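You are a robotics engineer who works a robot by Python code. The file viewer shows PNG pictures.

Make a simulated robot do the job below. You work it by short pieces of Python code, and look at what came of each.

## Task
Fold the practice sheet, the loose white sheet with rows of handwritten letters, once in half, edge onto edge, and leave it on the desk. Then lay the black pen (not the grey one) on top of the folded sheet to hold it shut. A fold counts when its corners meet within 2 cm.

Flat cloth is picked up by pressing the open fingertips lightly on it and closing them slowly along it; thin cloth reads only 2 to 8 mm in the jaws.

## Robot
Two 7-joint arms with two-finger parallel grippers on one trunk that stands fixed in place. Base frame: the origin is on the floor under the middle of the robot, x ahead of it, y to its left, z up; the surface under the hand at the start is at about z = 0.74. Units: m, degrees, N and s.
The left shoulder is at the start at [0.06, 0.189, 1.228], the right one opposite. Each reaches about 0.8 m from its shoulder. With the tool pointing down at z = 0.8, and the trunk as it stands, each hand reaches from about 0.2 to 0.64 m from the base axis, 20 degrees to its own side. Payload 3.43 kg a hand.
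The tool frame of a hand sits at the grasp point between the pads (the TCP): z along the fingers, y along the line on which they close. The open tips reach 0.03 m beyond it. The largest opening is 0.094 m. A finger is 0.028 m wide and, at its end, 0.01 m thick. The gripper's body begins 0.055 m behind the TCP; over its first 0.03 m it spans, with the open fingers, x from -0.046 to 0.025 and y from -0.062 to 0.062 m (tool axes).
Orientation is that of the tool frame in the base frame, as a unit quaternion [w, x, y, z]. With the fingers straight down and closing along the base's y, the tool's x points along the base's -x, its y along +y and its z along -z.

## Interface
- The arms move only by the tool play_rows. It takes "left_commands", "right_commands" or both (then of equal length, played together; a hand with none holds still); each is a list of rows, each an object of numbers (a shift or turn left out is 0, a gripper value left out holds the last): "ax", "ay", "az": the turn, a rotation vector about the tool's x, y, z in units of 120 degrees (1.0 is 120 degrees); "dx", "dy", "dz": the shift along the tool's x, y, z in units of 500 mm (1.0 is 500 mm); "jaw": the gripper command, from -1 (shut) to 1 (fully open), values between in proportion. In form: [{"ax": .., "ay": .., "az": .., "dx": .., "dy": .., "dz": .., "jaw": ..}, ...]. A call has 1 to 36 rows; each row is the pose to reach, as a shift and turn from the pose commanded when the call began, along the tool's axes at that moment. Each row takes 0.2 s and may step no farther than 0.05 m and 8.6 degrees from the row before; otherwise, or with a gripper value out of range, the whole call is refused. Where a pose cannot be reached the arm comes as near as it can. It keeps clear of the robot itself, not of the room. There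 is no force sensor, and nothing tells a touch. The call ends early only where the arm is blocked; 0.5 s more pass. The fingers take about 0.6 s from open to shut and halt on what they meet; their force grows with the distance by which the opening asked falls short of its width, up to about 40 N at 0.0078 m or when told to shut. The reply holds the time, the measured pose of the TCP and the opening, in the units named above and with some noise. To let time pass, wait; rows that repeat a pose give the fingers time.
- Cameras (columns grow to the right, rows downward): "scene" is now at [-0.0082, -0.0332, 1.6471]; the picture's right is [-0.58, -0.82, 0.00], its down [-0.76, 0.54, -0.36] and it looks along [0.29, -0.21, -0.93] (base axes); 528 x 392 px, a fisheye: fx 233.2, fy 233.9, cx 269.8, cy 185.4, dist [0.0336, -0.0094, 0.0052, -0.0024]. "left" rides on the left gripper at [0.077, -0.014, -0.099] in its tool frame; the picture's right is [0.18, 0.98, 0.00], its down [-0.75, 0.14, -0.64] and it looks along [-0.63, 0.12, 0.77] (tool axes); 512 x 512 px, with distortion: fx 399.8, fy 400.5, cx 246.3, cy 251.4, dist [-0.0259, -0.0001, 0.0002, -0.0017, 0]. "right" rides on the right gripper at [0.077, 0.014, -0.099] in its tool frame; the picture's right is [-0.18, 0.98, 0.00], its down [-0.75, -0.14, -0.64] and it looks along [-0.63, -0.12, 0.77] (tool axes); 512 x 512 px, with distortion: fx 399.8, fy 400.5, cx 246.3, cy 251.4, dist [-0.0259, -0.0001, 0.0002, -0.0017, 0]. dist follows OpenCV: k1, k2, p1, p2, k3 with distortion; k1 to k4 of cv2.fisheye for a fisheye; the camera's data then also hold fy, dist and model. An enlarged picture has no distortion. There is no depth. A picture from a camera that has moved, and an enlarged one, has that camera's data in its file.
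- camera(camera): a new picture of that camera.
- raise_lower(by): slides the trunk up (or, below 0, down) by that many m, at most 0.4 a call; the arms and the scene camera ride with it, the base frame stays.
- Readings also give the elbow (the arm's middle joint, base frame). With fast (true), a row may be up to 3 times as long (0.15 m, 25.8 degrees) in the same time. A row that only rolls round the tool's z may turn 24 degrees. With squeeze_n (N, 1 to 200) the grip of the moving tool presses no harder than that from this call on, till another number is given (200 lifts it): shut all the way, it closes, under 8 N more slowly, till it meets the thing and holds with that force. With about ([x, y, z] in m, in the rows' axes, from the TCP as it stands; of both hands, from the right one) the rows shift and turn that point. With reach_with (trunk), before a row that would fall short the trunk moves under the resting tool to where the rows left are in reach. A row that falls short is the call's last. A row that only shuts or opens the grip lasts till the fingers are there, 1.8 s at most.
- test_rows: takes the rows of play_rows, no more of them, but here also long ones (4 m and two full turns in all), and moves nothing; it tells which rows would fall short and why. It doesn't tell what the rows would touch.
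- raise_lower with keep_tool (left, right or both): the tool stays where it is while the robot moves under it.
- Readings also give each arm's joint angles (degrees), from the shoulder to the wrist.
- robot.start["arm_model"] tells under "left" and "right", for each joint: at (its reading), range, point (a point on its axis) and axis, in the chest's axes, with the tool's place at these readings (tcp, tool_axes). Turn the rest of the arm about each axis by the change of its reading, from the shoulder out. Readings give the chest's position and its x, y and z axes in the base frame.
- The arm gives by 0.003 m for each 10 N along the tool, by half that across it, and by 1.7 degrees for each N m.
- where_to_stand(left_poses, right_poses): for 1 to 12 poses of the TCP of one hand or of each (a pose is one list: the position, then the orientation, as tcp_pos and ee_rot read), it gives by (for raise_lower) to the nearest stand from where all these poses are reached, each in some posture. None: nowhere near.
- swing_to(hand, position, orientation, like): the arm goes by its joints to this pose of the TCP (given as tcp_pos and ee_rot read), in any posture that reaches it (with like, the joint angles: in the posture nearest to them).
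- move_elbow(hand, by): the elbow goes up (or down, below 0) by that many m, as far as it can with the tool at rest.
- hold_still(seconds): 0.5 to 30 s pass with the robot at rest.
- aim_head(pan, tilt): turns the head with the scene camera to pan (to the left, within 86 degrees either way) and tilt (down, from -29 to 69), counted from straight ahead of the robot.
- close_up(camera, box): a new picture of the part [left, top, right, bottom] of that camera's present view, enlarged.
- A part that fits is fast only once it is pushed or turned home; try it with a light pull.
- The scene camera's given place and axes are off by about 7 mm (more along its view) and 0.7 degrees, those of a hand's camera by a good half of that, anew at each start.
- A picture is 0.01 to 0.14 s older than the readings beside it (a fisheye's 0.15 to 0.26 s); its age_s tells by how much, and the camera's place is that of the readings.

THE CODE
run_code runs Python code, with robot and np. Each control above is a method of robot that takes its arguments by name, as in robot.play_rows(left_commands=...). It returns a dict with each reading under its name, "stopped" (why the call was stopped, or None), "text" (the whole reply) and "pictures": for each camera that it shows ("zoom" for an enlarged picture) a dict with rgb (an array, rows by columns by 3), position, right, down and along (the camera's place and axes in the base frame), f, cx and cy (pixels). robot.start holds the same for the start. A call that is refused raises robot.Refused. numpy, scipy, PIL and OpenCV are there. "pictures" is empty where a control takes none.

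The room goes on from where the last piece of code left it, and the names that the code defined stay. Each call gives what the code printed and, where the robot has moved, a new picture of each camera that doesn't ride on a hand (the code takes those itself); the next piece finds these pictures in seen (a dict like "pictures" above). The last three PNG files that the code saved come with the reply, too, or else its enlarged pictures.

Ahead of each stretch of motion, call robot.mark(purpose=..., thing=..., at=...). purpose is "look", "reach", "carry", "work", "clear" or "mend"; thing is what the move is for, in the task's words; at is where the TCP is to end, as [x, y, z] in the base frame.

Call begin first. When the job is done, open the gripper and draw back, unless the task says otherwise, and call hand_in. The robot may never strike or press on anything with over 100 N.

Request:
begin()

```text
The code runs in /workdir/runs/start0.
time: 0.0
left_tcp_pos: [0.4885, 0.2571, 0.9453]
left_ee_rot: [0.0, 0.0, 1.0, 0.0]
left_gripper_width: 0.0938
left_joint angles: [9.0, 46.9, 17.4, 87.7, 0.0, 28.0, -9.0]
left_elbow: [0.3315, 0.2296, 1.3743]
right_tcp_pos: [0.4703, -0.1039, 0.949]
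right_ee_rot: [-0.001, 0.001, 1.0, 0.0]
right_gripper_width: 0.0942
right_joint angles: [-11.7, 37.4, 32.4, 81.7, 0.0, 28.5, 11.7]
right_elbow: [0.3122, -0.137, 1.3788]
trunk travel left (down, up): [-0.8, 0.19]
chest position: [0.0033, -0.0001, 1.2285]
chest axes: [[1.0, 0.0002, -0.0022], [-0.0002, 1.0, -0.0005], [0.0022, 0.0005, 1.0]]
head pan, tilt: [-35.2, 68.8]
at 0 s; pictures: scene
```

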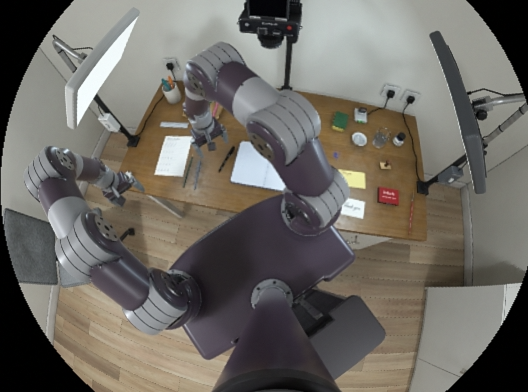

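```python
from PIL import Image
import cv2, json
print({k:(v if k not in('pictures','arm_model','text') else '..') for k,v in robot.start.items()})
print(robot.start['arm_model'])
p=robot.start['pictures']['scene']
print({k:v for k,v in p.items() if k!='rgb'})
z=robot.close_up(camera='scene',box=[120,100,260,205])
print({k:v for k,v in z['pictures']['zoom'].items() if k!='rgb'}, z['pictures']['zoom']['rgb'].shape)
Image.fromarray(z['pictures']['zoom']['rgb']).save('z.png')
l=robot.camera(camera='left');r=robot.camera(camera='right')
Image.fromarray(l['pictures']['left']['rgb']).save('l.png')
Image.fromarray(r['pictures']['right']['rgb']).save('r.png')
```

```text
{'stopped': None, 'text': '..', 'time': 0.0, 'left_tcp_pos': [0.4885, 0.2571, 0.9453], 'left_ee_rot': [0.0, 0.0, 1.0, 0.0], 'left_gripper_width': 0.0938, 'left_joint angles': [9.0, 46.9, 17.4, 87.7, 0.0, 28.0, -9.0], 'left_elbow': [0.3315, 0.2296, 1.3743], 'right_tcp_pos': [0.4703, -0.1039, 0.949], 'right_ee_rot': [-0.001, 0.001, 1.0, 0.0], 'right_gripper_width': 0.0942, 'right_joint angles': [-11.7, 37.4, 32.4, 81.7, 0.0, 28.5, 11.7], 'right_elbow': [0.3122, -0.137, 1.3788], 'trunk travel left (down, up)': [-0.8, 0.19], 'chest position': [0.0033, -0.0001, 1.2285], 'chest axes': [[1.0, 0.0002, -0.0022], [-0.0002, 1.0, -0.0005], [0.0022, 0.0005, 1.0]], 'head pan, tilt': [-35.2, 68.8], 'pictures': '..', 'arm_model': '..'}
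{'left': {'at': [9.03, 46.86, 17.41, 87.7, 0.01, 27.97, -9.03], 'range': [[-129.0, 129.0], [-18.0, 155.0], [-26.0, 95.0], [2.0, 147.0], [-164.0, 164.0], [-115.0, 55.0], [-172.0, 172.0]], 'point': [[0.0575, 0.1883, -0.0994], [0.0572, 0.1882, 0.0006], [0.1714, 0.2064, 0.1095], [0.3274, 0.2312, 0.1475], [0.398, 0.2424, 0.0876], [0.4837, 0.256, -0.0746], [0.4839, 0.2561, -0.1446]], 'axis': [[-0.0022, -0.0005, 1.0], [-0.157, 0.9876, 0.0001], [-0.157, 0.9876, 0.0001], [-0.157, 0.9876, 0.0001], [-0.4662, -0.0742, 0.8816], [-0.1572, 0.9876, 0.0], [-0.0033, -0.0005, 1.0]], 'slides': [False, False, False, False, False, False, False], 'tcp': [0.4844, 0.2562, -0.2796], 'tool_axes': [[-1.0, -0.0002, -0.0033], [-0.0002, 1.0, 0.0005], [0.0033, 0.0005, -1.0]]}, 'right': {'at': [-11.66, 37.37, 32.4, 81.69, -0.03, 28.46, 11.67], 'range': [[-129.0, 129.0], [-18.0, 155.0], [-26.0, 95.0], [2.0, 147.0], [-164.0, 164.0], [-115.0, 55.0], [-172.0, 172.0]], 'point': [[0.0575, -0.1894, -0.0996], [0.0572, -0.1894, 0.0004], [0.1513, -0.17, 0.1268], [0.3089, -0.1375, 0.1496], [0.3794, -0.1229, 0.0903], [0.4658, -0.1051, -0.0711], [0.466, -0.1051, -0.1411]], 'axis': [[0.0022, 0.0005, -1.0], [-0.2021, 0.9794, 0.0], [-0.2021, 0.9794, 0.0], [-0.2021, 0.9794, 0.0], [0.4698, 0.097, -0.8774], [-0.2026, 0.9793, -0.0003], [0.0036, 0.0005, -1.0]], 'slides': [False, False, False, False, False, False, False], 'tcp': [0.4665, -0.105, -0.2761], 'tool_axes': [[-1.0, -0.0003, -0.0036], [-0.0003, 1.0, 0.0005], [0.0036, 0.0005, -1.0]]}}
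{'position': array([-0.0082, -0.0332,  1.6471]), 'right': array([-0.5767, -0.8169,  0.0017]), 'down': array([-0.7622,  0.5374, -0.3609]), 'along': array([ 0.2939, -0.2094, -0.9326]), 'f': 233.2, 'cx': 269.8, 'cy': 185.4, 'fy': 233.9, 'dist': array([ 0.0336, -0.0094,  0.0052, -0.0024]), 'model': 'fisheye', 'age_s': 0.213}
{'position': array([-0.0082, -0.0332,  1.6471]), 'right': array([-0.5767, -0.8169,  0.0017]), 'down': array([-0.7622,  0.5374, -0.3609]), 'along': array([ 0.2939, -0.2094, -0.9326]), 'f': 721.1, 'cx': 558.3, 'cy': 387.8, 'age_s': 0.213} (528, 528, 3)
at 0 s; pictures: z.png, l.png, r.png
```

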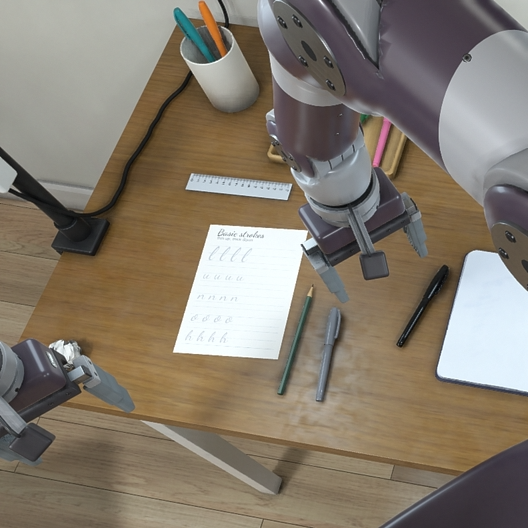

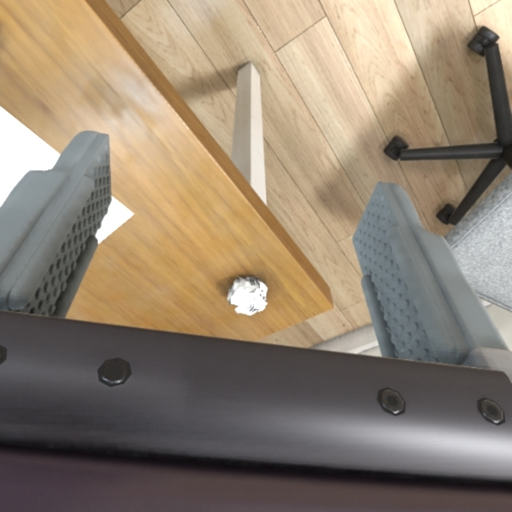

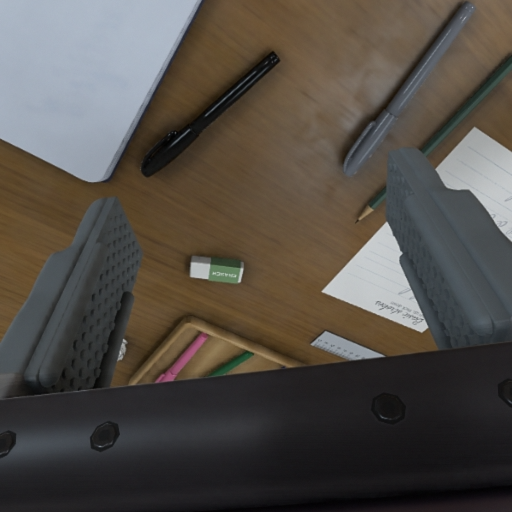

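```python
from scipy.spatial.transform import Rotation as R
def ray(p,u,v):
    f=p['f'];fy=p.get('fy',f)
    K=np.array([[f,0,p['cx']],[0,fy,p['cy']],[0,0,1.]])
    pt=np.array([[[u,v]]],float)
    if 'dist' in p and p.get('model')=='fisheye':
        x,y=cv2.fisheye.undistortPoints(pt,K,np.array(p['dist'],float))[0,0]
    elif 'dist' in p:
        x,y=cv2.undistortPoints(pt,K,np.array(p['dist'],float))[0,0]
    else:
        x=(u-p['cx'])/f;y=(v-p['cy'])/f
    d=np.array(p['right'])*x+np.array(p['down'])*y+np.array(p['along'])
    return np.array(p['position']),d/np.linalg.norm(d)
def onz(p,u,v,z=0.74):
    o,d=ray(p,u,v);return o+d*(z-o[2])/d[2]
def proj(p,P):
    d=np.array(P)-p['position']
    M=np.array([p['right'],p['down'],p['along']]).T
    c=np.linalg.solve(M,d)
    f=p['f'];fy=p.get('fy',f)
    K=np.array([[f,0,p['cx']],[0,fy,p['cy']],[0,0,1.]])
    if 'dist' in p and p.get('model')=='fisheye':
        return cv2.fisheye.projectPoints(c.reshape(1,1,3),np.zeros(3),np.zeros(3),K,np.array(p['dist'],float))[0].ravel()
    D=np.array(p['dist'],float) if 'dist' in p else np.zeros(5)
    return cv2.projectPoints(c.reshape(1,1,3),np.zeros(3),np.zeros(3),K,D)[0].ravel()
def tri(*obs):
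    A=np.zeros((3,3));b=np.zeros(3)
    rs=[ray(*o) for o in obs]
    for o,d in rs:
        M=np.eye(3)-np.outer(d,d);A+=M;b+=M@o
    P=np.linalg.solve(A,b)
    return P,[np.linalg.norm(np.cross(P-o,d)) for o,d in rs]
np.set_printoptions(precision=4,suppress=True)
Z0=z['pictures']['zoom'];L0=l['pictures']['left'];R0=r['pictures']['right']
print({k:v for k,v in L0.items() if k!='rgb'})
for n,(u,v) in dict(TL=(210,225),TR=(307,231),BR=(278,359),BL=(173,352),blk1=(445,266),blk2=(399,346),grey1=(336,308),grey2=(319,401),pencil1=(312,284),pencil2=(280,394),ruler1=(186,189),ruler2=(288,200),edge1=(130,417),edge2=(460,474),edge3=(55,275),edge4=(20,345),ball=(66,350)).items():
    print(n,onz(Z0,u,v))
print(tri((Z0,307,231),(R0,322,291)))
print(tri((Z0,278,359),(R0,475,127)))
print(tri((Z0,173,352),(L0,134,214)))
print(tri((Z0,312,284),(R0,356,222)))
zz=robot.close_up(camera='scene',box=[145,125,205,185])
Image.fromarray(zz['pictures']['zoom']['rgb']).save('z.png')
z2=robot.close_up(camera='scene',box=[100,60,440,260])
Image.fromarray(z2['pictures']['zoom']['rgb']).save('z2.png')
```

```text
{'position': array([0.4103, 0.2418, 1.0451]), 'right': array([-0.1856,  0.9826, -0.    ]), 'down': array([0.7542, 0.1424, 0.641 ]), 'along': array([ 0.6299,  0.1189, -0.7676]), 'f': 399.8, 'cx': 246.3, 'cy': 251.4, 'fy': 400.5, 'dist': array([-0.0259, -0.0001,  0.0002, -0.0017,  0.    ]), 'model': 'radial', 'age_s': 0.016}
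TL [0.7845 0.0348 0.74  ]
TR [ 0.6929 -0.0773  0.74  ]
BR [0.5333 0.0524 0.74  ]
BL [0.6258 0.1653 0.74  ]
blk1 [ 0.5258 -0.212   0.74  ]
blk2 [ 0.4548 -0.093   0.74  ]
grey1 [ 0.5565 -0.0505  0.74  ]
grey2 [0.4467 0.0358 0.74  ]
pencil1 [ 0.61   -0.0412  0.74  ]
pencil2 [0.4858 0.0738 0.74  ]
ruler1 [0.8639 0.0366 0.74  ]
ruler2 [ 0.7577 -0.0798  0.74  ]
edge1 [0.5711 0.2515 0.74  ]
edge2 [ 0.2533 -0.0646  0.74  ]
edge3 [0.8351 0.2529 0.74  ]
edge4 [0.7569 0.3332 0.74  ]
ball [0.7132 0.2842 0.74  ]
(array([ 0.6195, -0.0725,  0.8348]), [np.float64(0.00020787205472189903), np.float64(0.00020787205472177635)])
(array([0.5291, 0.052 , 0.766 ]), [np.float64(0.00983417915762948), np.float64(0.009834179157629548)])
(array([0.6524, 0.1729, 0.7099]), [np.float64(0.0045676400754699675), np.float64(0.004567640075470177)])
(array([ 0.5602, -0.0424,  0.8233]), [np.float64(0.006057035427557562), np.float64(0.0060570354275577085)])
at 0 s; pictures: z.png, z2.png
```

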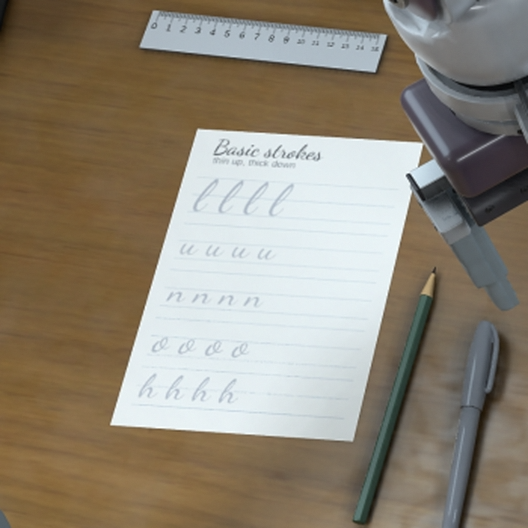

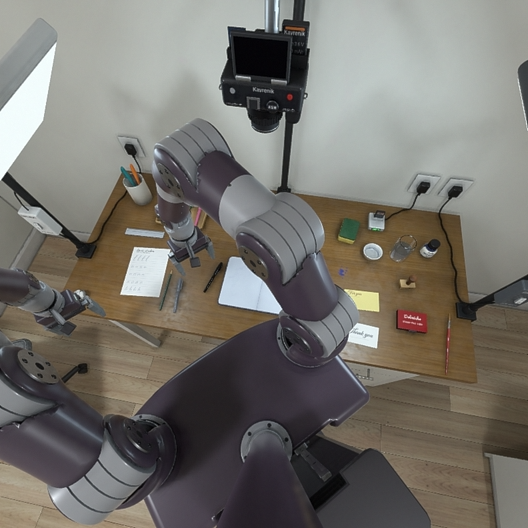

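```python
print('R TR',onz(R0,322,291),'R BR',onz(R0,475,127),'L BL',onz(L0,134,214))
print('R blk',onz(R0,145,172,0.745),onz(R0,276,56,0.745),'grey',onz(R0,348,172,0.745),onz(R0,470,6,0.745),'pencil tip',onz(R0,356,222,0.744))
print('L desk corner',onz(L0,333,305),'edge',onz(L0,85,0),onz(L0,200,150),'ball',onz(L0,247,296,0.755))
print('eraser',onz(R0,216,269,0.75),'ruler',onz(R0,310,344),onz(R0,326,330))
Z1=zz['pictures']['zoom']
for n,(u,v) in dict(TL=(197,129),TR=(423,142),BR=(353,441),BL=(110,425)).items(): print(n,onz(Z1,u,v))
S0=robot.start['pictures']['scene']
for uv in [(355,258),(205,358),(172,272),(280,196),(230,215)]:
    print(uv,onz(S0,*uv,1.12),onz(S0,*uv,1.05))
AM=robot.start['arm_model']
def fk(hand,q,chest):
    m=AM[hand];Rm=np.eye(3);t=np.zeros(3);pts=[]
    for i in range(7):
        a=np.array(m['axis'][i]);a/=np.linalg.norm(a);pnt=np.array(m['point'][i])
        pts.append(Rm@pnt+t+chest)
        Ri=R.from_rotvec(a*np.radians(q[i]-m['at'][i])).as_matrix()
        t=t+Rm@(pnt-Ri@pnt);Rm=Rm@Ri
    return Rm@np.array(m['tcp'])+t+chest, Rm@np.array(m['tool_axes']).T, np.array(pts)
chest0=np.array(robot.start['chest position'])
print(fk('left',robot.start['left_joint angles'],chest0)[:2])
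a=robot.close_up(camera='scene',box=[150,180,400,392]);Image.fromarray(a['pictures']['zoom']['rgb']).save('z.png')
a=robot.close_up(camera='right',box=[280,100,512,340]);Image.fromarray(a['pictures']['zoom']['rgb']).save('z2.png')
a=robot.close_up(camera='left',box=[70,160,170,260]);Image.fromarray(a['pictures']['zoom']['rgb']).save('z3.png')
```

```text
R TR [ 0.7191 -0.065   0.74  ] R BR [0.5534 0.0695 0.74  ] L BL [0.6358 0.1789 0.74  ]
R blk [ 0.5415 -0.2043  0.745 ] [ 0.4709 -0.0819  0.745 ] grey [ 0.5732 -0.0342  0.745 ] [0.4626 0.0497 0.745 ] pencil tip [ 0.6284 -0.0279  0.744 ]
L desk corner [0.7195 0.3992 0.74  ] edge [0.4688 0.1451 0.74  ] [0.5612 0.2316 0.74  ] ball [0.7076 0.2987 0.755 ]
eraser [ 0.6569 -0.1694  0.75  ] ruler [ 0.8112 -0.0858  0.74  ] [ 0.7874 -0.0645  0.74  ]
TL [0.785 0.034 0.74 ]
TR [ 0.6934 -0.0792  0.74  ]
BR [0.5331 0.0528 0.74  ]
BL [0.6254 0.1658 0.74  ]
(355, 258) [-0.1019 -0.209   1.12  ] [-0.1143 -0.2323  1.05  ]
(205, 358) [-0.0939  0.2024  1.12  ] [-0.1053  0.2337  1.05  ]
(172, 272) [0.1133 0.1568 1.12  ] [0.1295 0.182  1.05  ]
(280, 196) [ 0.1218 -0.1558  1.12  ] [ 0.1391 -0.1721  1.05  ]
(230, 215) [ 0.1511 -0.0327  1.12  ] [ 0.1722 -0.0327  1.05  ]
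(array([0.4875, 0.2559, 0.9487]), array([[-1.    , -0.    ,  0.0023],
       [-0.    ,  1.    ,  0.0004],
       [-0.0023,  0.0004, -1.    ]]))
at 0 s; pictures: z.png, z2.png, z3.png
```

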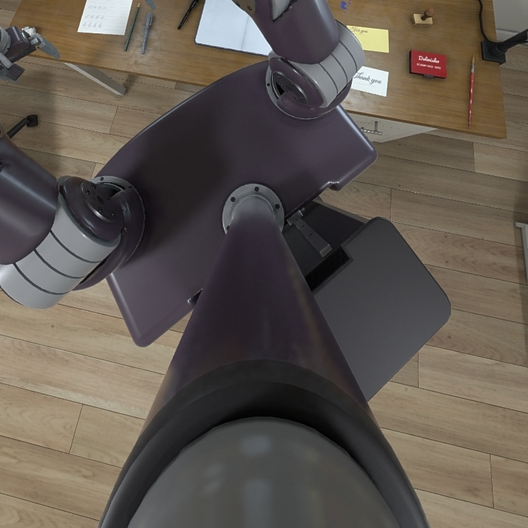

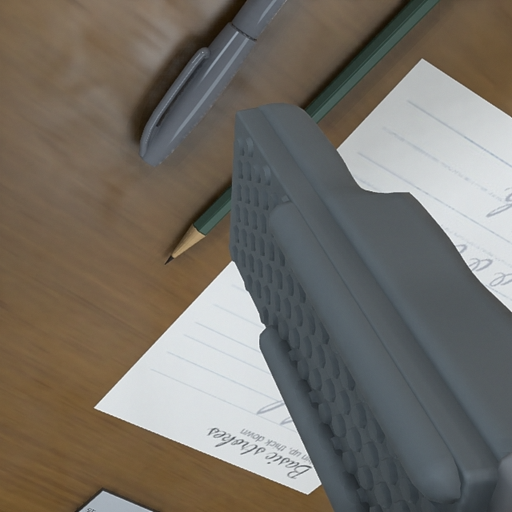

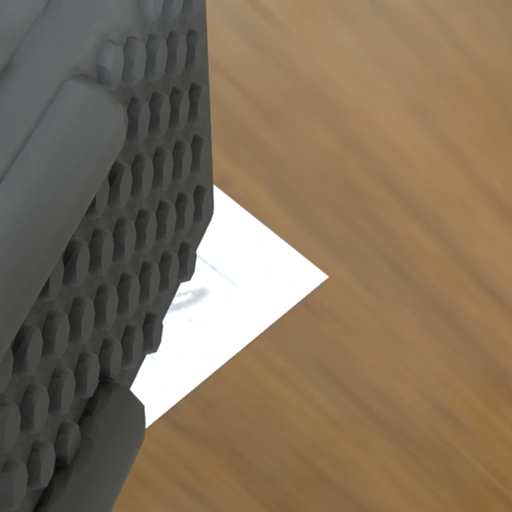

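```python
from scipy.optimize import least_squares
up=np.array([0,0,1.])
def quat(M):
    q=R.from_matrix(M).as_quat();return [float(q[3]),float(q[0]),float(q[1]),float(q[2])]
def mat(q): return R.from_quat([q[1],q[2],q[3],q[0]]).as_matrix()
def ik(hand,P,M,d,q0=None,n=6):
    rg=np.array(AM[hand]['range']);ch=chest0-np.array([0,0,d]);best=None
    rng=np.random.default_rng(0)
    for k in range(n):
        s=np.array(q0 if (q0 is not None and k==0) else (AM[hand]['at'] if k==0 else rng.uniform(rg[:,0],rg[:,1])),float)
        s=np.clip(s,rg[:,0]+2.1,rg[:,1]-2.1)
        def res(q):
            p,m,_=fk(hand,q,ch)
            return np.r_[(p-P)*1000,R.from_matrix(m.T@M).as_rotvec()*200,(q-s)*0.002]
        r_=least_squares(res,s,bounds=(rg[:,0]+2,rg[:,1]-2))
        e=np.linalg.norm(r_.fun[:6])
        if best is None or e<best[0]-0.05: best=(e,r_.x)
        if e<0.3: break
    return best
ang=np.radians(-39.1);c=np.array([np.cos(ang),np.sin(ang),0]);f=np.array([-np.sin(ang),np.cos(ang),0])
C=np.array([0.6765,0.0565,0.742])
def Mr(t,phi=0,camtop=True):
    t=np.radians(t);ph=np.radians(phi)
    dn=np.sin(ph)*c-np.cos(ph)*up
    zt=np.sin(t)*f+np.cos(t)*dn
    xt=np.cos(t)*f-np.sin(t)*dn
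    if not camtop: xt=-xt
    return np.array([xt,np.cross(zt,xt),zt]).T
for t in (35,40,45,50):
  for d in (0.15,0.2,0.25):
    for fo in (0,-0.015):
        M=Mr(t);P=C+0.077*c+fo*f-0.03*M[:,2]
        e,q=ik('right',P,M,d,n=3)
        print(t,d,fo,round(e,1),q.round(0))
for t in (40,45,50):
    M=Mr(t);P=C+0.077*c-0.03*M[:,2]
    print(t,robot.where_to_stand(right_poses=[list(map(float,P))+quat(M)])['text'])
```

```text
35 0.15 0 16.6 [ -9. 104. -12.  20.  33.  43. 120.]
35 0.15 -0.015 8.1 [ -8. 104. -12.  20.  33.  45. 119.]
35 0.2 0 8.7 [ -9.  99. -12.  20.  30.  48. 123.]
35 0.2 -0.015 0.4 [ -8.  99. -12.  20.  30.  51. 122.]
35 0.25 0 4.2 [ -9.  94. -12.  21.  28.  53. 126.]
35 0.25 -0.015 0.0 [ -8.  84.  -4.  30.  32.  48. 120.]
40 0.15 0 10.1 [ -8. 105. -12.  20.  40.  41. 113.]
40 0.15 -0.015 1.7 [ -7. 105. -12.  20.  40.  44. 112.]
40 0.2 0 1.3 [ -8. 100. -12.  20.  37.  47. 117.]
40 0.2 -0.015 0.0 [ -7.  87.  -2.  33.  44.  40. 107.]
40 0.25 0 0.0 [ -8.  85.  -4.  30.  38.  45. 115.]
40 0.25 -0.015 0.0 [ -7.  78.   1.  38.  43.  41. 108.]
45 0.15 0 4.7 [ -7. 107. -12.  20.  48.  40. 106.]
45 0.15 -0.015 0.0 [-6. 97. -4. 28. 55. 38. 96.]
45 0.2 0 0.0 [ -7.  90.  -3.  30.  51.  39. 101.]
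45 0.2 -0.015 0.0 [-6. 83.  3. 37. 57. 37. 93.]
45 0.25 0 0.0 [ -7.  80.   1.  37.  51.  39. 102.]
45 0.25 -0.015 0.0 [-6. 74.  5. 42. 55. 38. 96.]
50 0.15 0 0.8 [ -6. 108. -12.  20.  57.  40.  97.]
50 0.15 -0.015 0.0 [-5. 94.  0. 31. 69. 36. 82.]
50 0.2 0 0.0 [-6. 87.  2. 34. 65. 37. 87.]
50 0.2 -0.015 0.0 [-5. 81.  7. 39. 70. 36. 80.]
50 0.25 0 0.0 [-6. 77.  5. 40. 64. 37. 89.]
50 0.25 -0.015 0.0 [-5. 72.  9. 44. 68. 37. 83.]
40 by: None
45 by: None
50 by: None
at 0 s; pictures: scene
```

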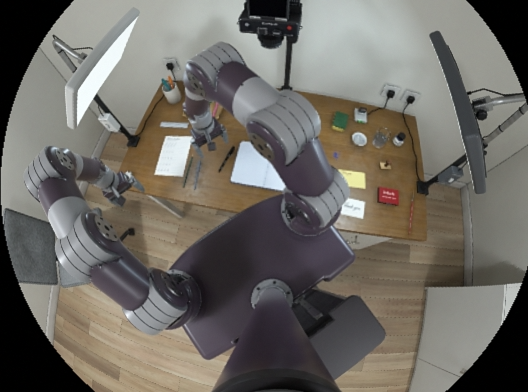

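```python
def wts(hand,P,M):
    return robot.where_to_stand(**{hand+'_poses':[list(map(float,P))+quat(M)]})['text']
for t in (25,35,45,55):
  for cc in (0.077,0.05,0.025,0,-0.03,-0.06):
    M=Mr(t);P=C+cc*c-0.03*M[:,2]
    print(t,cc,wts('right',P,M),'|',wts('right',P,Mr(t,camtop=False)))
def rows_from(P0,M0,poses,jaws=None):
    out=[]
    for i,(P,M) in enumerate(poses):
        d=M0.T@(np.array(P)-P0)/0.5;a=np.degrees(R.from_matrix(M0.T@M).as_rotvec())/120
        r_=dict(dx=float(d[0]),dy=float(d[1]),dz=float(d[2]),ax=float(a[0]),ay=float(a[1]),az=float(a[2]))
        if jaws is not None and jaws[i] is not None: r_['jaw']=float(jaws[i])
        out.append(r_)
    return out
cmd={h:[np.array(robot.start[h+'_tcp_pos']),mat(robot.start[h+'_ee_rot'])] for h in('left','right')}
M=Mr(45);P=C+0.077*c-0.03*M[:,2]
print(robot.test_rows(right_commands=rows_from(*cmd['right'],[(P,M)]))['text'])
```

```text
25 0.077 by: None | by: None
25 0.05 by: None | by: None
25 0.025 by: None | by: None
25 0 by: None | by: None
25 -0.03 by: -0.3 | by: -0.3
25 -0.06 by: -0.2 | by: -0.2
35 0.077 by: None | by: None
35 0.05 by: None | by: None
35 0.025 by: None | by: None
35 0 by: -0.3 | by: -0.3
35 -0.03 by: -0.3 | by: -0.3
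35 -0.06 by: -0.3 | by: -0.3
45 0.077 by: None | by: None
45 0.05 by: -0.3 | by: -0.3
45 0.025 by: -0.3 | by: -0.3
45 0 by: -0.3 | by: -0.3
45 -0.03 by: -0.3 | by: -0.3
45 -0.06 by: -0.3 | by: -0.3
55 0.077 by: -0.3 | by: -0.3
55 0.05 by: -0.3 | by: -0.3
55 0.025 by: -0.3 | by: -0.3
55 0 by: -0.3 | by: -0.3
55 -0.03 by: -0.3 | by: -0.3
55 -0.06 by: -0.3 | by: -0.3
right hand would fall short: row 1 (row 1: joint 6 at its end (1 is at the shoulder); short by 0.11 m and 44.0 degrees; the last pose is in reach with the trunk moved by -0.2 m; with reach_with the robot looks for a place from which the rows are in reach)
at 0 s; pictures: scene
```

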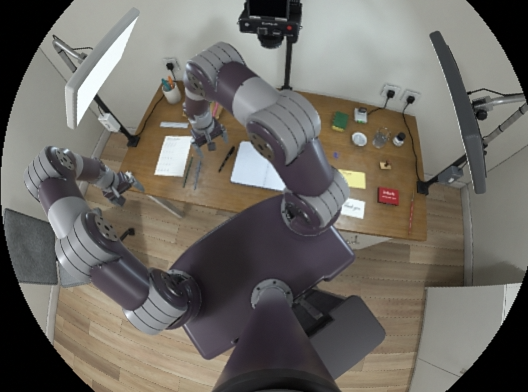

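```python
for h in('left','right'):
    for (dz,d) in [(0,0.22),(0.06,0.22),(0.1,0.22)]:
        e,q=ik(h,cmd[h][0]-np.array([0,0,dz]),cmd[h][1],d,n=2);print(h,dz,d,round(e,1),q.round(0))
d=0.22;q=None
for cc,h,ph in [(0.077,0.06,0),(0.077,0,0),(0.05,0.04,15),(0.0,0.07,35),(-0.04,0.05,45),(-0.06,0.035,45),(-0.06,0.05,60)]:
    M=Mr(45,ph);P=C+cc*c+h*up-0.03*M[:,2]
    e,q=ik('right',P,M,d,q0=q,n=3);print(cc,h,ph,round(e,1),q.round(0),fk('right',q,chest0-d*up)[2][[3,5]].round(2).tolist())
def Mt(az,t,roll=0):
    # tool tilted by t toward azimuth az; roll 0: camera behind/under
    a=np.array([np.cos(np.radians(az)),np.sin(np.radians(az)),0]);t=np.radians(t)
    zt=np.sin(t)*a-np.cos(t)*up;xt=-np.cos(t)*a-np.sin(t)*up
    M=np.array([xt,np.cross(zt,xt),zt]).T
    return M@R.from_rotvec([0,0,np.radians(roll)]).as_matrix()
for nm,cc,ff,h,az,t in [('hover',-0.12,0.06,0.06,-39,25),('pin',-0.098,0.055,0,-39,25),('crease',0,0.0,0,-39,30),('crease',0,0.04,0,-39,30),('crease',0,0.04,0,-39,20)]:
    M=Mt(az,t);P=C+cc*c+ff*f+h*up-0.03*M[:,2]
    e,q=ik('left',P,M,d,n=3);print(nm,round(e,1),q.round(0),fk('left',q,chest0-d*up)[2][[3,5]].round(2).tolist())
print(proj(S0,[0.6,0.0,0.74]))
for uv in [(135,140),(100,105),(72,122),(136,12),(270,42)]: print(uv,[onz(S0,*uv,zz_).round(2) for zz_ in (0.76,1.0,1.2)])
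```

```text
left 0 0.22 8.1 [  9.  35. -12. 103.   0.  53.  -9.]
left 0.06 0.22 0.0 [ 9. 31. 10. 92.  0. 48. -9.]
left 0.1 0.22 0.0 [ 9. 34. 12. 92.  0. 42. -9.]
right 0 0.22 6.2 [-12.  32. -12. 106.   0.  53.  12.]
right 0.06 0.22 0.0 [-12.  21.  24.  86.   0.  49.  12.]
right 0.1 0.22 0.0 [-12.  24.  26.  87.   0.  43.  12.]
0.077 0.06 0 0.0 [ -7.  75.   2.  39.  49.  40. 104.] [[0.37, -0.15, 1.05], [0.63, -0.12, 0.97]]
0.077 0 0 0.0 [ -7.  85.   1.  32.  51.  39. 101.] [[0.38, -0.15, 1.0], [0.63, -0.12, 0.91]]
0.05 0.04 15 0.0 [-12.  55.  31.  41.  63.  20.  80.] [[0.34, -0.13, 1.08], [0.58, -0.08, 0.94]]
0.0 0.07 35 0.0 [-22.  32.  70.  25.  58.  -1.  78.] [[0.28, -0.1, 1.08], [0.5, -0.01, 0.95]]
-0.04 0.05 45 0.0 [-29.  30.  81.  18.  52. -15.  81.] [[0.25, -0.08, 1.06], [0.45, 0.03, 0.91]]
-0.06 0.035 45 0.0 [-32.  31.  83.  18.  53. -17.  82.] [[0.24, -0.08, 1.05], [0.43, 0.04, 0.89]]
-0.06 0.05 60 0.0 [-35.  33.  84.  17.  49. -31.  77.] [[0.23, -0.07, 1.04], [0.41, 0.06, 0.88]]
hover 0.0 [  6.  43.  18.  72.  33.  34. -71.] [[0.32, 0.22, 1.17], [0.54, 0.24, 1.01]]
pin 0.0 [  4.  51.  21.  64.  35.  30. -72.] [[0.35, 0.21, 1.12], [0.56, 0.22, 0.95]]
crease 0.0 [ -6.  60.  16.  55.  35.  28. -61.] [[0.36, 0.16, 1.09], [0.59, 0.13, 0.95]]
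crease 0.0 [ -3.  68.   8.  49.  32.  34. -60.] [[0.37, 0.17, 1.07], [0.61, 0.16, 0.95]]
crease 0.0 [ -5.  81.  -4.  37.  14.  51. -42.] [[0.38, 0.16, 1.04], [0.64, 0.14, 0.96]]
[186.5453 159.3404]
(135, 140) [array([0.86, 0.18, 0.76]), array([0.63, 0.12, 1.  ]), array([0.43, 0.07, 1.2 ])]
(100, 105) [array([1.3 , 0.31, 0.76]), array([0.95, 0.22, 1.  ]), array([0.65, 0.14, 1.2 ])]
(72, 122) [array([1.34, 0.54, 0.76]), array([0.98, 0.39, 1.  ]), array([0.67, 0.26, 1.2 ])]
(136, 12) [array([ 2.42, -0.21,  0.76]), array([ 1.76, -0.16,  1.  ]), array([ 1.22, -0.12,  1.2 ])]
(270, 42) [array([ 1.06, -0.79,  0.76]), array([ 0.77, -0.59,  1.  ]), array([ 0.53, -0.42,  1.2 ])]
at 0 s; pictures: none, as the robot has not moved
```

```python
M=Mr(45);Pg=C+0.077*c-0.03*M[:,2]
robot.mark(purpose='reach',thing='practice sheet',at=[float(x) for x in Pg])
o=robot.raise_lower(by=-0.12,keep_tool='both');print(o['text'])
if not o['stopped']:
    o=robot.raise_lower(by=-0.10);print(o['text'])
def shot(cam,name=None,box=None):
    if box is None: p=robot.camera(camera=cam)['pictures'][cam]
    else: p=robot.close_up(camera=cam,box=box)['pictures']['zoom']
    if name: Image.fromarray(p['rgb']).save(name)
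    return p
L1=shot('left','l.png');R1=shot('right','r.png');Z2=shot('scene','z.png',[90,80,220,210])
```

```text
time: 2.6
left_tcp_pos: [0.4884, 0.257, 0.9457]
left_ee_rot: [0.0, 0.0, 1.0, 0.0]
left_gripper_width: 0.0938
left_joint angles: [9.0, 31.4, 16.1, 89.8, 0.0, 42.6, -9.0]
left_elbow: [0.2809, 0.2239, 1.3258]
right_tcp_pos: [0.4707, -0.1044, 0.9495]
right_ee_rot: [-0.001, 0.001, 1.0, -0.001]
right_gripper_width: 0.0942
right_joint angles: [-11.6, 22.5, 29.1, 85.0, -0.1, 43.3, 11.6]
right_elbow: [0.2631, -0.1463, 1.3291]
trunk travel left (down, up): [-0.68, 0.31]
chest position: [0.0032, 0.0011, 1.1106]
chest axes: [[1.0, 0.0, -0.002], [0.0, 1.0, -0.0004], [0.002, 0.0004, 1.0]]
head pan, tilt: [-35.2, 68.8]
time: 4.8
left_tcp_pos: [0.4878, 0.2563, 0.8464]
left_ee_rot: [0.0, 0.0, 1.0, 0.0]
left_gripper_width: 0.0938
left_joint angles: [9.0, 31.1, 16.7, 89.4, 0.0, 42.7, -9.0]
left_elbow: [0.2798, 0.226, 1.2272]
right_tcp_pos: [0.4702, -0.1038, 0.8495]
right_ee_rot: [-0.001, 0.001, 1.0, 0.0]
right_gripper_width: 0.0942
right_joint angles: [-11.7, 22.8, 28.4, 85.7, 0.0, 43.0, 11.7]
right_elbow: [0.2656, -0.1495, 1.2325]
trunk travel left (down, up): [-0.58, 0.41]
chest position: [0.002, -0.001, 1.0101]
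chest axes: [[1.0, 0.0, -0.0017], [0.0, 1.0, -0.0004], [0.0017, 0.0004, 1.0]]
head pan, tilt: [-35.2, 68.8]
at 5 s; pictures: scene, l.png, r.png, z.png
```

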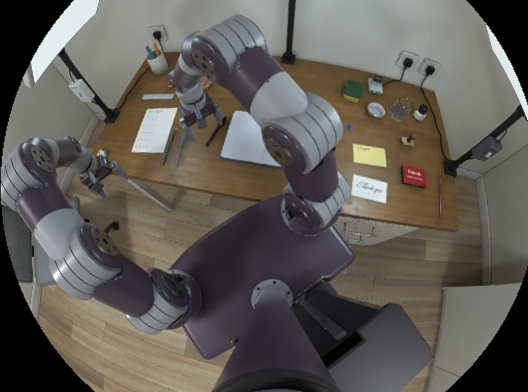

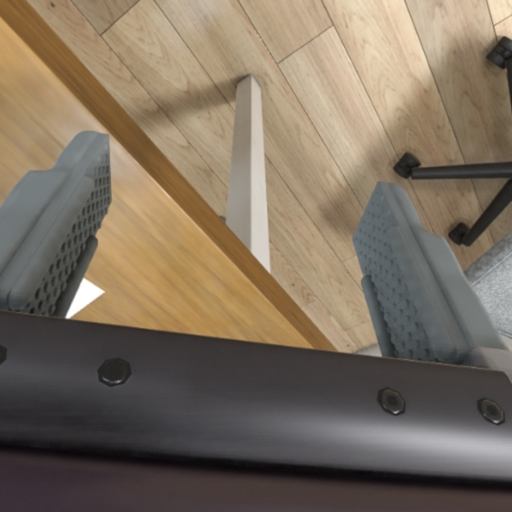

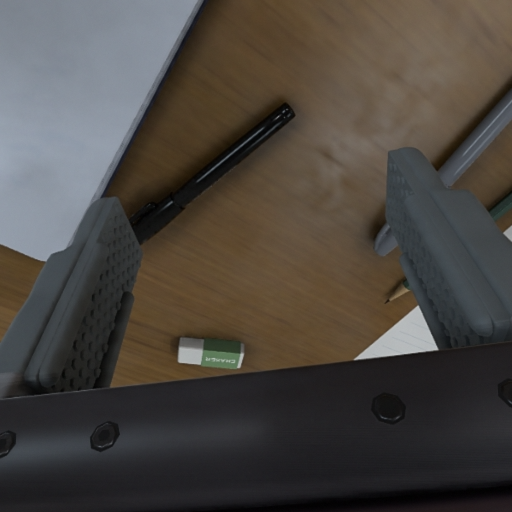

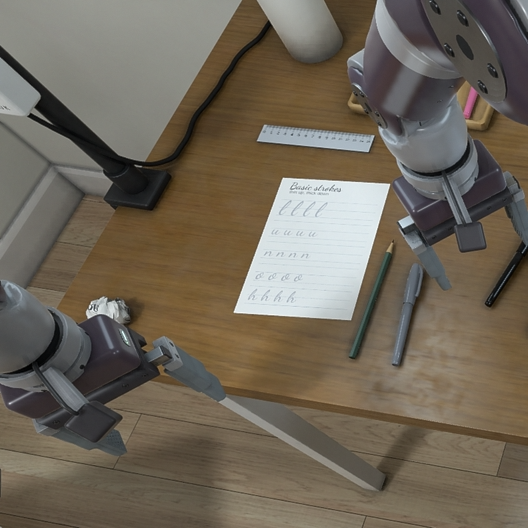

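```python
last=o
print('pencil tip',tri((R0,356,222),(R1,385,303)))
print('BL',tri((L0,134,214),(L1,104,292)))
print('blk end',tri((R0,275,57),(R1,287,110)))
print('eraser corner',tri((R0,241,284),(R1,241,369)))
Z3=shot('scene','z.png',[125,95,190,160])
for n,a,b in [('TL',(197,129),(283,178)),('TR',(423,142),(389,183)),('BR',(353,441),(350,320)),('BL',(110,425),(234,312))]:
    print(n,tri((Z1,*a),(Z2,*b)),onz(Z2,*b))
print(onz(L1,104,292),onz(R1,385,303,0.7435),onz(R0,356,222,0.7435))
```

```text
pencil tip (array([ 0.6193, -0.0304,  0.7558]), [np.float64(0.00013134082371910006), np.float64(0.00013134082371909673)])
BL (array([0.636 , 0.1782, 0.7394]), [np.float64(0.0005987891690391729), np.float64(0.0005987891690391358)])
blk end (array([ 0.4684, -0.0829,  0.7568]), [np.float64(1.5810849386975088e-05), np.float64(1.581084938696462e-05)])
eraser corner (array([ 0.671 , -0.1458,  0.7619]), [np.float64(0.00039051215042188727), np.float64(0.00039051215042192755)])
TL (array([0.7906, 0.0345, 0.7335]), [np.float64(8.619224358402134e-05), np.float64(8.619224358403451e-05)]) [0.7832 0.034  0.74  ]
TR (array([ 0.6903, -0.0782,  0.7439]), [np.float64(0.0008519283117517995), np.float64(0.0008519283117517589)]) [ 0.6944 -0.0776  0.74  ]
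BR (array([0.5297, 0.0529, 0.7456]), [np.float64(0.0005582181708648846), np.float64(0.0005582181708649092)]) [0.534  0.0541 0.74  ]
BL (array([0.6262, 0.1655, 0.7391]), [np.float64(0.0005691175424003529), np.float64(0.0005691175424003391)]) [0.6255 0.1647 0.74  ]
[0.6352 0.1778 0.74  ] [ 0.6336 -0.0268  0.7435] [ 0.6287 -0.0278  0.7435]
at 5 s; pictures: z.png
```

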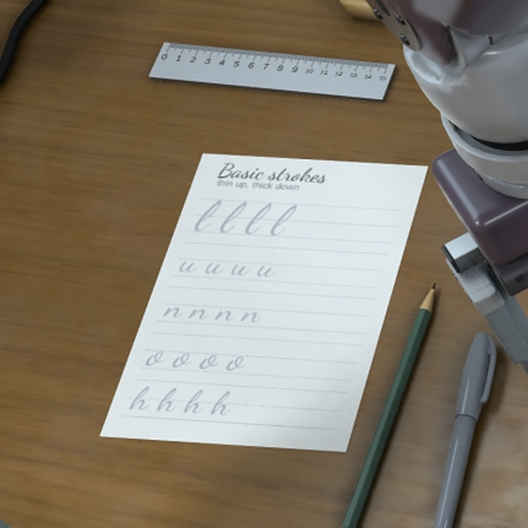

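```python
from scipy.spatial.transform import Slerp
for h in('left','right'): cmd[h]=[np.array(last[h+'_tcp_pos']),mat(last[h+'_ee_rot'])]
jw={'left':1.0,'right':1.0}
def J(w): return float(np.clip(w/0.094*2-1,-1,1))
def tip(P,M): return P+0.03*M[:,2]
def tcp(T,M): return T-0.03*M[:,2]
def ease(n,a=0.25):
    t=(np.arange(n)+0.5)/n;v=np.minimum(1,np.minimum(t,1-t)/a);s=np.cumsum(v);return s/s[-1]
def path(hand,way,n,jaw=None,a=0.25,start=None):
    # way: list of (tip,M); smooth curve of the fingertip through them
    P0,M0=start if start is not None else cmd[hand]
    T=np.array([tip(P0,M0)]+[w[0] for w in way]);Ms=[M0]+[w[1] for w in way]
    L=[0]
    for i in range(1,len(T)):
        L.append(L[-1]+max(np.linalg.norm(T[i]-T[i-1])/0.03,np.degrees(R.from_matrix(Ms[i-1].T@Ms[i]).magnitude())/8,1e-3))
    L=np.array(L)/L[-1];s=np.clip(ease(n,a),0,1)
    from scipy.interpolate import PchipInterpolator
    Ti=PchipInterpolator(L,T)(s);Mi=Slerp(L,R.from_matrix(Ms))(s).as_matrix()
    poses=[(tcp(t_,m_),m_) for t_,m_ in zip(Ti,Mi)]
    jaws=[None]*n if jaw is None else list(jw[hand]+(jaw-jw[hand])*s)
    return poses,jaws
def steps(hand,poses):
    pp=[cmd[hand]]+list(poses)
    return max(np.linalg.norm(b[0]-a[0]) for a,b in zip(pp,pp[1:])),max(np.degrees(R.from_matrix(a[1].T@b[1]).magnitude()) for a,b in zip(pp,pp[1:]))
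def loc(P): d=np.array(P)-C;return np.array([d@c,d@f,P[2]])
def report(o):
    for h in('left','right'):
        P=np.array(o[h+'_tcp_pos']);M=mat(o[h+'_ee_rot'])
        print(h,'tip(c,f,z)',loc(tip(P,M)),'meas-cmd mm',((P-cmd[h][0])*1000).round(1),'rot',np.degrees(R.from_matrix(M@cmd[h][1].T).as_rotvec()).round(2),'w',o[h+'_gripper_width'],o[h+'_joint angles'])
    print('stopped',o['stopped'],'t',o['time'],'chest',o['chest position'])
def go(left=None,right=None,test=False,**kw):
    global last
    args={}
    for h,x in(('left',left),('right',right)):
        if x is not None:
            args[h+'_commands']=rows_from(*cmd[h],x[0],x[1])
            if test: print(h,'max step',steps(h,x[0]))
    if test:
        print(robot.test_rows(**args)['text']);return
    o=robot.play_rows(**args,**kw);last=o
    for h,x in(('left',left),('right',right)):
        if x is not None:
            cmd[h]=[np.array(x[0][-1][0]),np.array(x[0][-1][1])]
            js=[j for j in x[1] if j is not None]
            if js: jw[h]=js[-1]
    report(o)
    ex=[ln for ln in o['text'].split('\n') if not any(ln.startswith(k) for k in('time','left_','right_','trunk travel','chest','head'))]
    if ex: print(ex)
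    return o
def W(cc,ff,z): return np.array([C[0],C[1],0])+cc*c+ff*f+z*up
pr=path('right',[(W(0.07,0,0.795),Mr(45))],24,jaw=J(0.044))
pl=path('left',[(W(-0.135,0.06,0.80),Mt(-39.1,25))],24)
go(left=pl,right=pr,test=True)
print([loc(tip(*p_)).round(3).tolist() for p_ in pr[0][::4]])
```

```text
left max step (np.float64(0.007205017095456488), np.float64(2.5635676171204036))
right max step (np.float64(0.0154055933138138), np.float64(7.3940128992008445))
every row is in reach
[[-0.058, -0.253, 0.819], [-0.044, -0.225, 0.817], [-0.016, -0.17, 0.811], [0.013, -0.113, 0.806], [0.041, -0.057, 0.8], [0.065, -0.011, 0.796]]
at 5 s; pictures: scene
```

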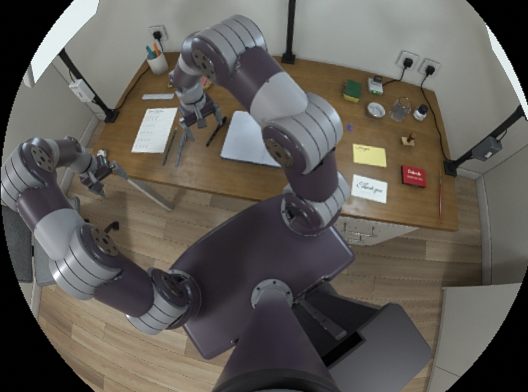

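```python
robot.mark(purpose='reach',thing='practice sheet',at=[float(x) for x in pr[0][-1][0]])
o=go(left=pl,right=pr)
L2=shot('left','l.png');R2=shot('right','r.png');Z4=shot('scene','z.png',[110,85,200,175])
```

```text
left tip(c,f,z) [-0.1344  0.0602  0.7994] meas-cmd mm [ 0.7 -0.1 -0.6] rot [-0.14  0.19  0.07] w 0.0938 [7.4, 40.0, 20.6, 74.0, 35.0, 32.4, -74.1]
right tip(c,f,z) [ 0.0701 -0.0012  0.7956] meas-cmd mm [-0.6 -1.1  0.5] rot [ 0.06 -0.2   0.24] w 0.0448 [-7.2, 72.5, 3.0, 43.5, 53.3, 37.8, 99.0]
stopped None t 10.7 chest [0.0028, 0.0003, 1.011]
["left joints allow a turn about the tool's z of: [100.0, -250.0]", "right joints allow a turn about the tool's z of: [70.0, -270.0]"]
at 11 s; pictures: scene, l.png, r.png, z.png
```

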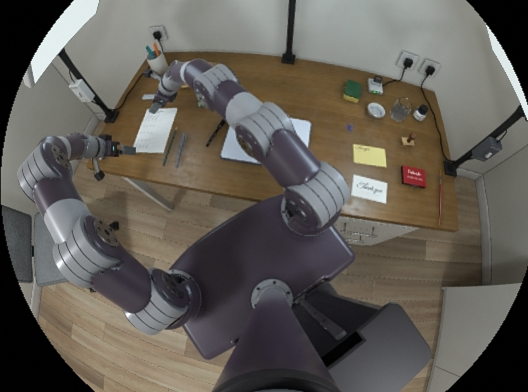

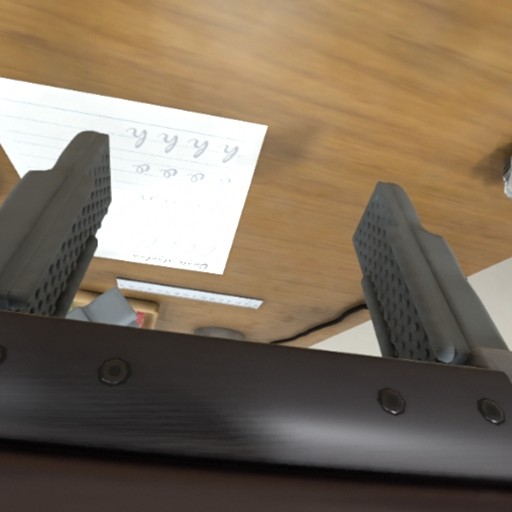

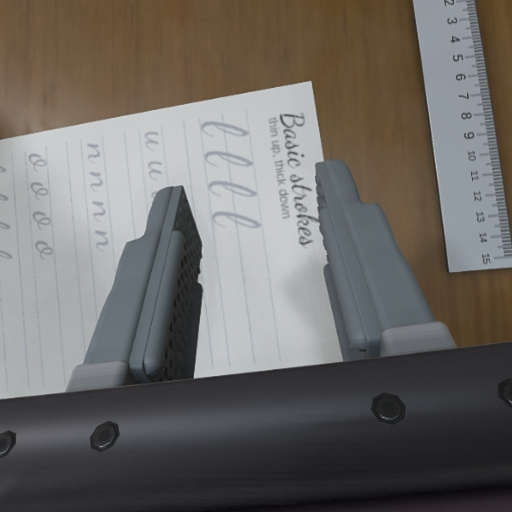

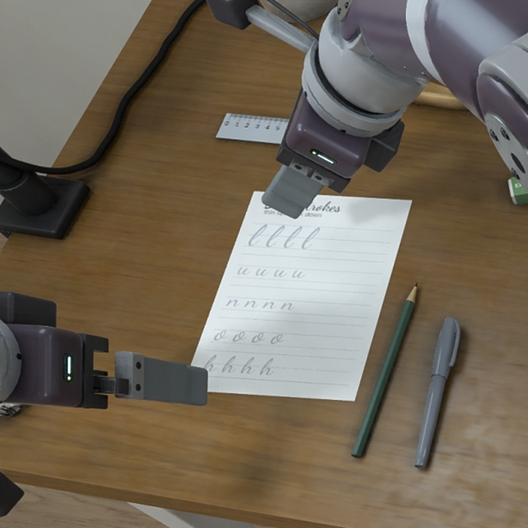

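```python
def sub(p,u,v,w=4):
    g=cv2.cvtColor(p['rgb'],cv2.COLOR_RGB2GRAY).astype(np.float32)
    q=cv2.cornerSubPix(g,np.array([[[u,v]]],np.float32),(w,w),(-1,-1),(3,50,0.001))[0,0]
    return (float(q[0]),float(q[1])) if np.hypot(q[0]-u,q[1]-v)<2.5 else (u,v)
OB=[('s',Z1,'TL',197,129),('s',Z1,'TR',423,142),('s',Z1,'BR',353,441),('s',Z1,'BL',110,425),('s',Z1,'pt',435,267),
('s',Z3,'TL',202,153),('s',Z3,'TR',428,166),('s',Z3,'BR',346,452),('s',Z3,'BL',100,436),('s',Z3,'pt',435,283),
('s',Z4,'TL',254,191),('s',Z4,'TR',412,200),('s',Z4,'BR',355,401),
('r',R0,'TR',322,291),('r',R0,'BR',475,127),('r',R0,'pt',355,222),('r',R1,'pt',385,303),('r',R2,'TL',311,81),
('l',L0,'BL',134,214),('l',L1,'BL',104,292),('l',L2,'BL',267,126),('l',L2,'TL',222,274),
('r',R2,'ru',449,271),('s',Z3,'ru',384,99),('s',Z1,'ru',376,71),('l',L2,'ru',117,279),('r',R0,'ru',326,331)]
OB=[(k,p,n,*(sub(p,u,v) if n in('TL','TR','BR','BL') else (u,v))) for k,p,n,u,v in OB]
def corr(p,e):
    M=np.array([p['right'],p['down'],p['along']]).T
    U,_,Vt=np.linalg.svd(M);M=U@Vt
    M2=M@R.from_rotvec(e[3:]).as_matrix();q=dict(p)
    q.update(position=np.array(p['position'])+M@e[:3],right=M2[:,0],down=M2[:,1],along=M2[:,2]);return q
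def corners(x):
    a=x[3];cc=np.array([np.cos(a),np.sin(a),0]);ff=np.array([-np.sin(a),np.cos(a),0]);L_,W_=x[4]/2,x[5]/2
    return dict(TL=x[:3]+L_*cc+W_*ff,TR=x[:3]+L_*cc-W_*ff,BR=x[:3]-L_*cc-W_*ff,BL=x[:3]-L_*cc+W_*ff)
def BA(a5):
    def res(x):
        pts=corners(x);pts['pt']=x[6:9];pts['ru']=x[9:12]
        E={'s':x[12:18],'l':x[18:24],'r':x[24:30]};r_=[]
        for k,p,n,u,v in OB:
            dist=np.linalg.norm(pts[n]-p['position']);sg=np.hypot(0.7 if n in('TL','TR','BR','BL') else 1.5,(0.001 if k=='s' else 0.0006)*p['f']/dist)
            r_+=list((proj(corr(p,E[k]),pts[n])-[u,v])/sg)
        r_+=list(E['s']/np.r_[0.005,0.005,0.008,[np.radians(0.5)]*3])
        for k in 'lr': r_+=list(E[k]/np.r_[0.003,0.003,0.004,[np.radians(0.3)]*3])
        r_+=[(x[8]-x[2]-0.003)/0.001,(x[11]-x[2]-0.001)/0.001]
        if a5: r_+=[(x[4]-0.21)/0.0003,(x[5]-0.148)/0.0003]
        return np.array(r_)
    x0=np.r_[C,ang,0.21,0.148,0.62,-0.03,0.745,0.78,-0.06,0.742,np.zeros(18)]
    s=least_squares(res,x0,x_scale=0.001);sd=np.sqrt(np.diag(np.linalg.inv(s.jac.T@s.jac)))
    print('cost',s.cost,'sheet',s.x[:3],np.degrees(s.x[3]),s.x[4:6],'sd',sd[:6]);print(s.x[6:12]);print(s.x[12:].reshape(3,6))
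    return s
s0=BA(False);s1=BA(True)
```

```text
cost 7.353904844189925 sheet [0.6729 0.0559 0.7438] -38.99889038202925 [0.21   0.1479] sd [0.0009 0.0007 0.0019 0.0039 0.0009 0.0008]
[ 0.6202 -0.0307  0.7472  0.7735 -0.0671  0.745 ]
[[-0.0018 -0.0014 -0.0064  0.0046 -0.011  -0.0056]
 [ 0.0019  0.0039 -0.0034 -0.0021 -0.0011 -0.0005]
 [-0.0018 -0.0031 -0.0004  0.0044  0.     -0.0012]]
cost 7.365622882334777 sheet [0.6729 0.056  0.7438] -38.99748424149228 [0.21  0.148] sd [0.0008 0.0007 0.0018 0.0038 0.0003 0.0003]
[ 0.6202 -0.0307  0.7472  0.7735 -0.0671  0.745 ]
[[-0.0015 -0.0012 -0.0066  0.0046 -0.0111 -0.0056]
 [ 0.002   0.0039 -0.0034 -0.0022 -0.001  -0.0006]
 [-0.0018 -0.0032 -0.0005  0.0043 -0.     -0.0012]]
at 11 s; pictures: none, as the robot has not moved
```

```python
x=s1.x;C=x[:3].copy();ang=x[3];c=np.array([np.cos(ang),np.sin(ang),0]);f=np.array([-np.sin(ang),np.cos(ang),0])
EE={'scene':x[12:18],'left':x[18:24],'right':x[24:30]}
def shot(cam,name=None,box=None):
    if box is None: p=robot.camera(camera=cam)['pictures'][cam]
    else: p=robot.close_up(camera=cam,box=box)['pictures']['zoom']
    if name: Image.fromarray(p['rgb']).save(name)
    return corr(p,EE[cam])
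def mark(purpose,thing,p_): robot.mark(purpose=purpose,thing=thing,at=[round(float(v),4) for v in p_[0][-1][0]])
pr=path('right',[(W(0.076,0.005,0.756),Mr(45))],6,jaw=J(0.05))
go(right=pr,test=True)
mark('reach','practice sheet',pr)
o=go(right=pr)
R3=shot('right','r.png');Z5=shot('scene','z.png',[135,90,185,140]);L3=shot('left','l.png',[40,200,200,330])
```

```text
right max step (np.float64(0.008408643414089475), np.float64(0.021967662537378217))
every row is in reach
left tip(c,f,z) [-0.1318  0.0632  0.7993] meas-cmd mm [ 0.8 -0.1 -0.7] rot [-0.14  0.19  0.07] w 0.0938 [7.4, 40.0, 20.6, 74.0, 35.0, 32.4, -74.1]
right tip(c,f,z) [0.0749 0.0032 0.7571] meas-cmd mm [-2.  -0.7  1.1] rot [ 0.02 -0.1   0.16] w 0.0502 [-7.0, 80.0, 1.6, 37.7, 53.4, 37.9, 98.7]
stopped None t 12.3 chest [0.0029, 0.0003, 1.011]
["right joints allow a turn about the tool's z of: [70.0, -280.0]"]
at 12 s; pictures: scene, r.png, z.png, l.png
```

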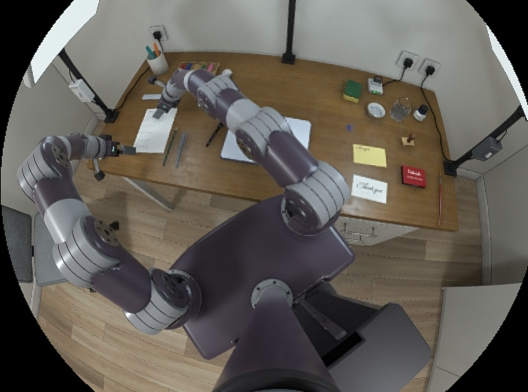

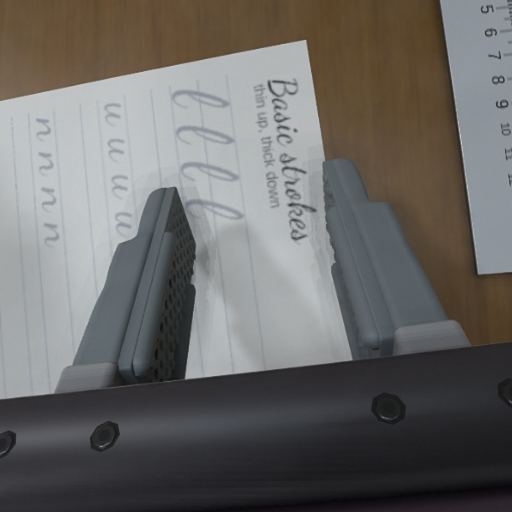

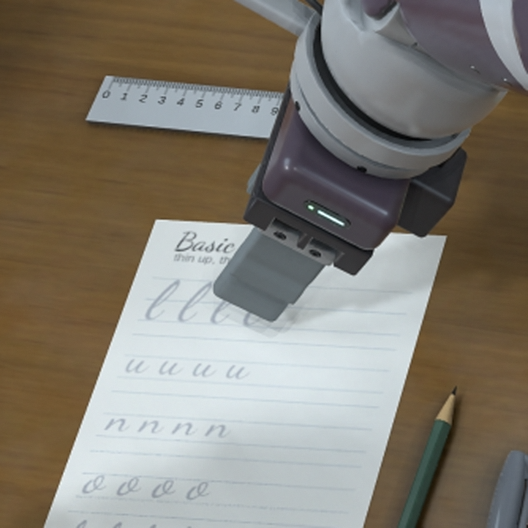

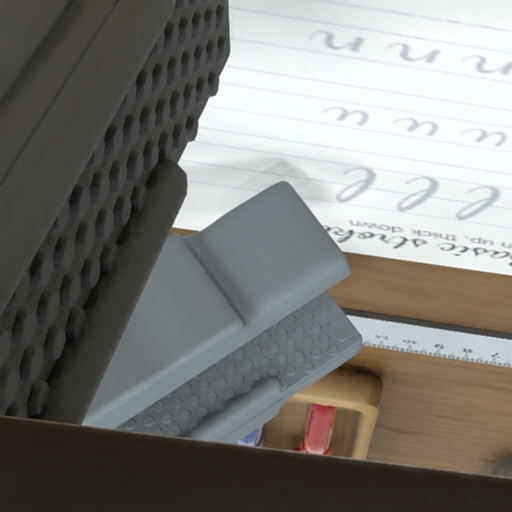

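```python
P,e=tri((L3,285,182),(Z5,271,323));print('low corner',loc(P),e)
P,e=tri((L3,349,272),(Z5,214,297));print('up corner',loc(P),e)
print('TL',loc(onz(R3,*sub(R3,306,40),C[2])))
R3z=shot('right','r.png',[270,130,400,260])
print(tri((R3,*sub(R3,306,40)),(corr(R2,EE['right']),*sub(R2,311,81))))
print(loc(onz(R3,351,360,C[2])))
```

```text
low corner [ 0.039  -0.0076  0.7535] [np.float64(0.0002520629482428496), np.float64(0.0002520629482428673)]
up corner [0.0385 0.011  0.7735] [np.float64(0.0021978329118209836), np.float64(0.0021978329118209753)]
TL [0.1057 0.0737 0.7438]
(array([0.8028, 0.0483, 0.7404]), [np.float64(0.00026480324894026053), np.float64(0.0002648032489402301)])
[ 0.1046 -0.0603  0.7438]
at 12 s; pictures: r.png
```

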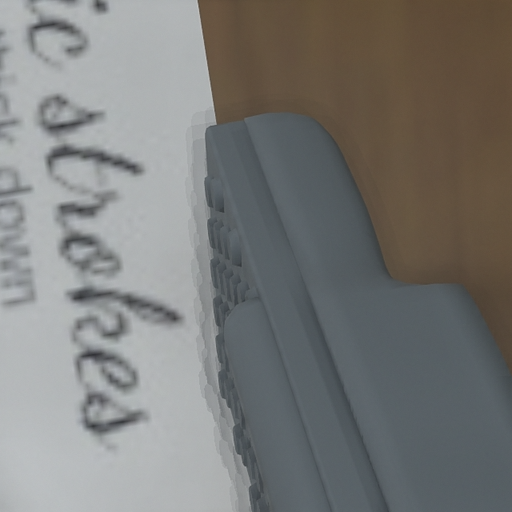

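```python
pr=path('right',[(W(0.076,0.005,0.7495),Mr(45))],3)
mark('reach','practice sheet',pr)
o=go(right=pr)
R4=shot('right','r.png');Z6=shot('scene','z.png',[135,90,185,140]);L4=shot('left','l.png',[90,210,170,290])
```

```text
left tip(c,f,z) [-0.1318  0.0632  0.7993] meas-cmd mm [ 0.8 -0.1 -0.7] rot [-0.14  0.19  0.07] w 0.0938 [7.4, 40.1, 20.6, 74.0, 35.0, 32.4, -74.1]
right tip(c,f,z) [0.0746 0.0053 0.75  ] meas-cmd mm [-0.9  1.1  0.5] rot [-0.02 -0.12  0.25] w 0.0502 [-7.2, 81.3, 1.3, 36.7, 53.4, 37.7, 98.7]
stopped None t 13.2 chest [0.003, 0.0003, 1.011]
["right joints allow a turn about the tool's z of: [70.0, -280.0]"]
at 13 s; pictures: scene, r.png, z.png, l.png
```

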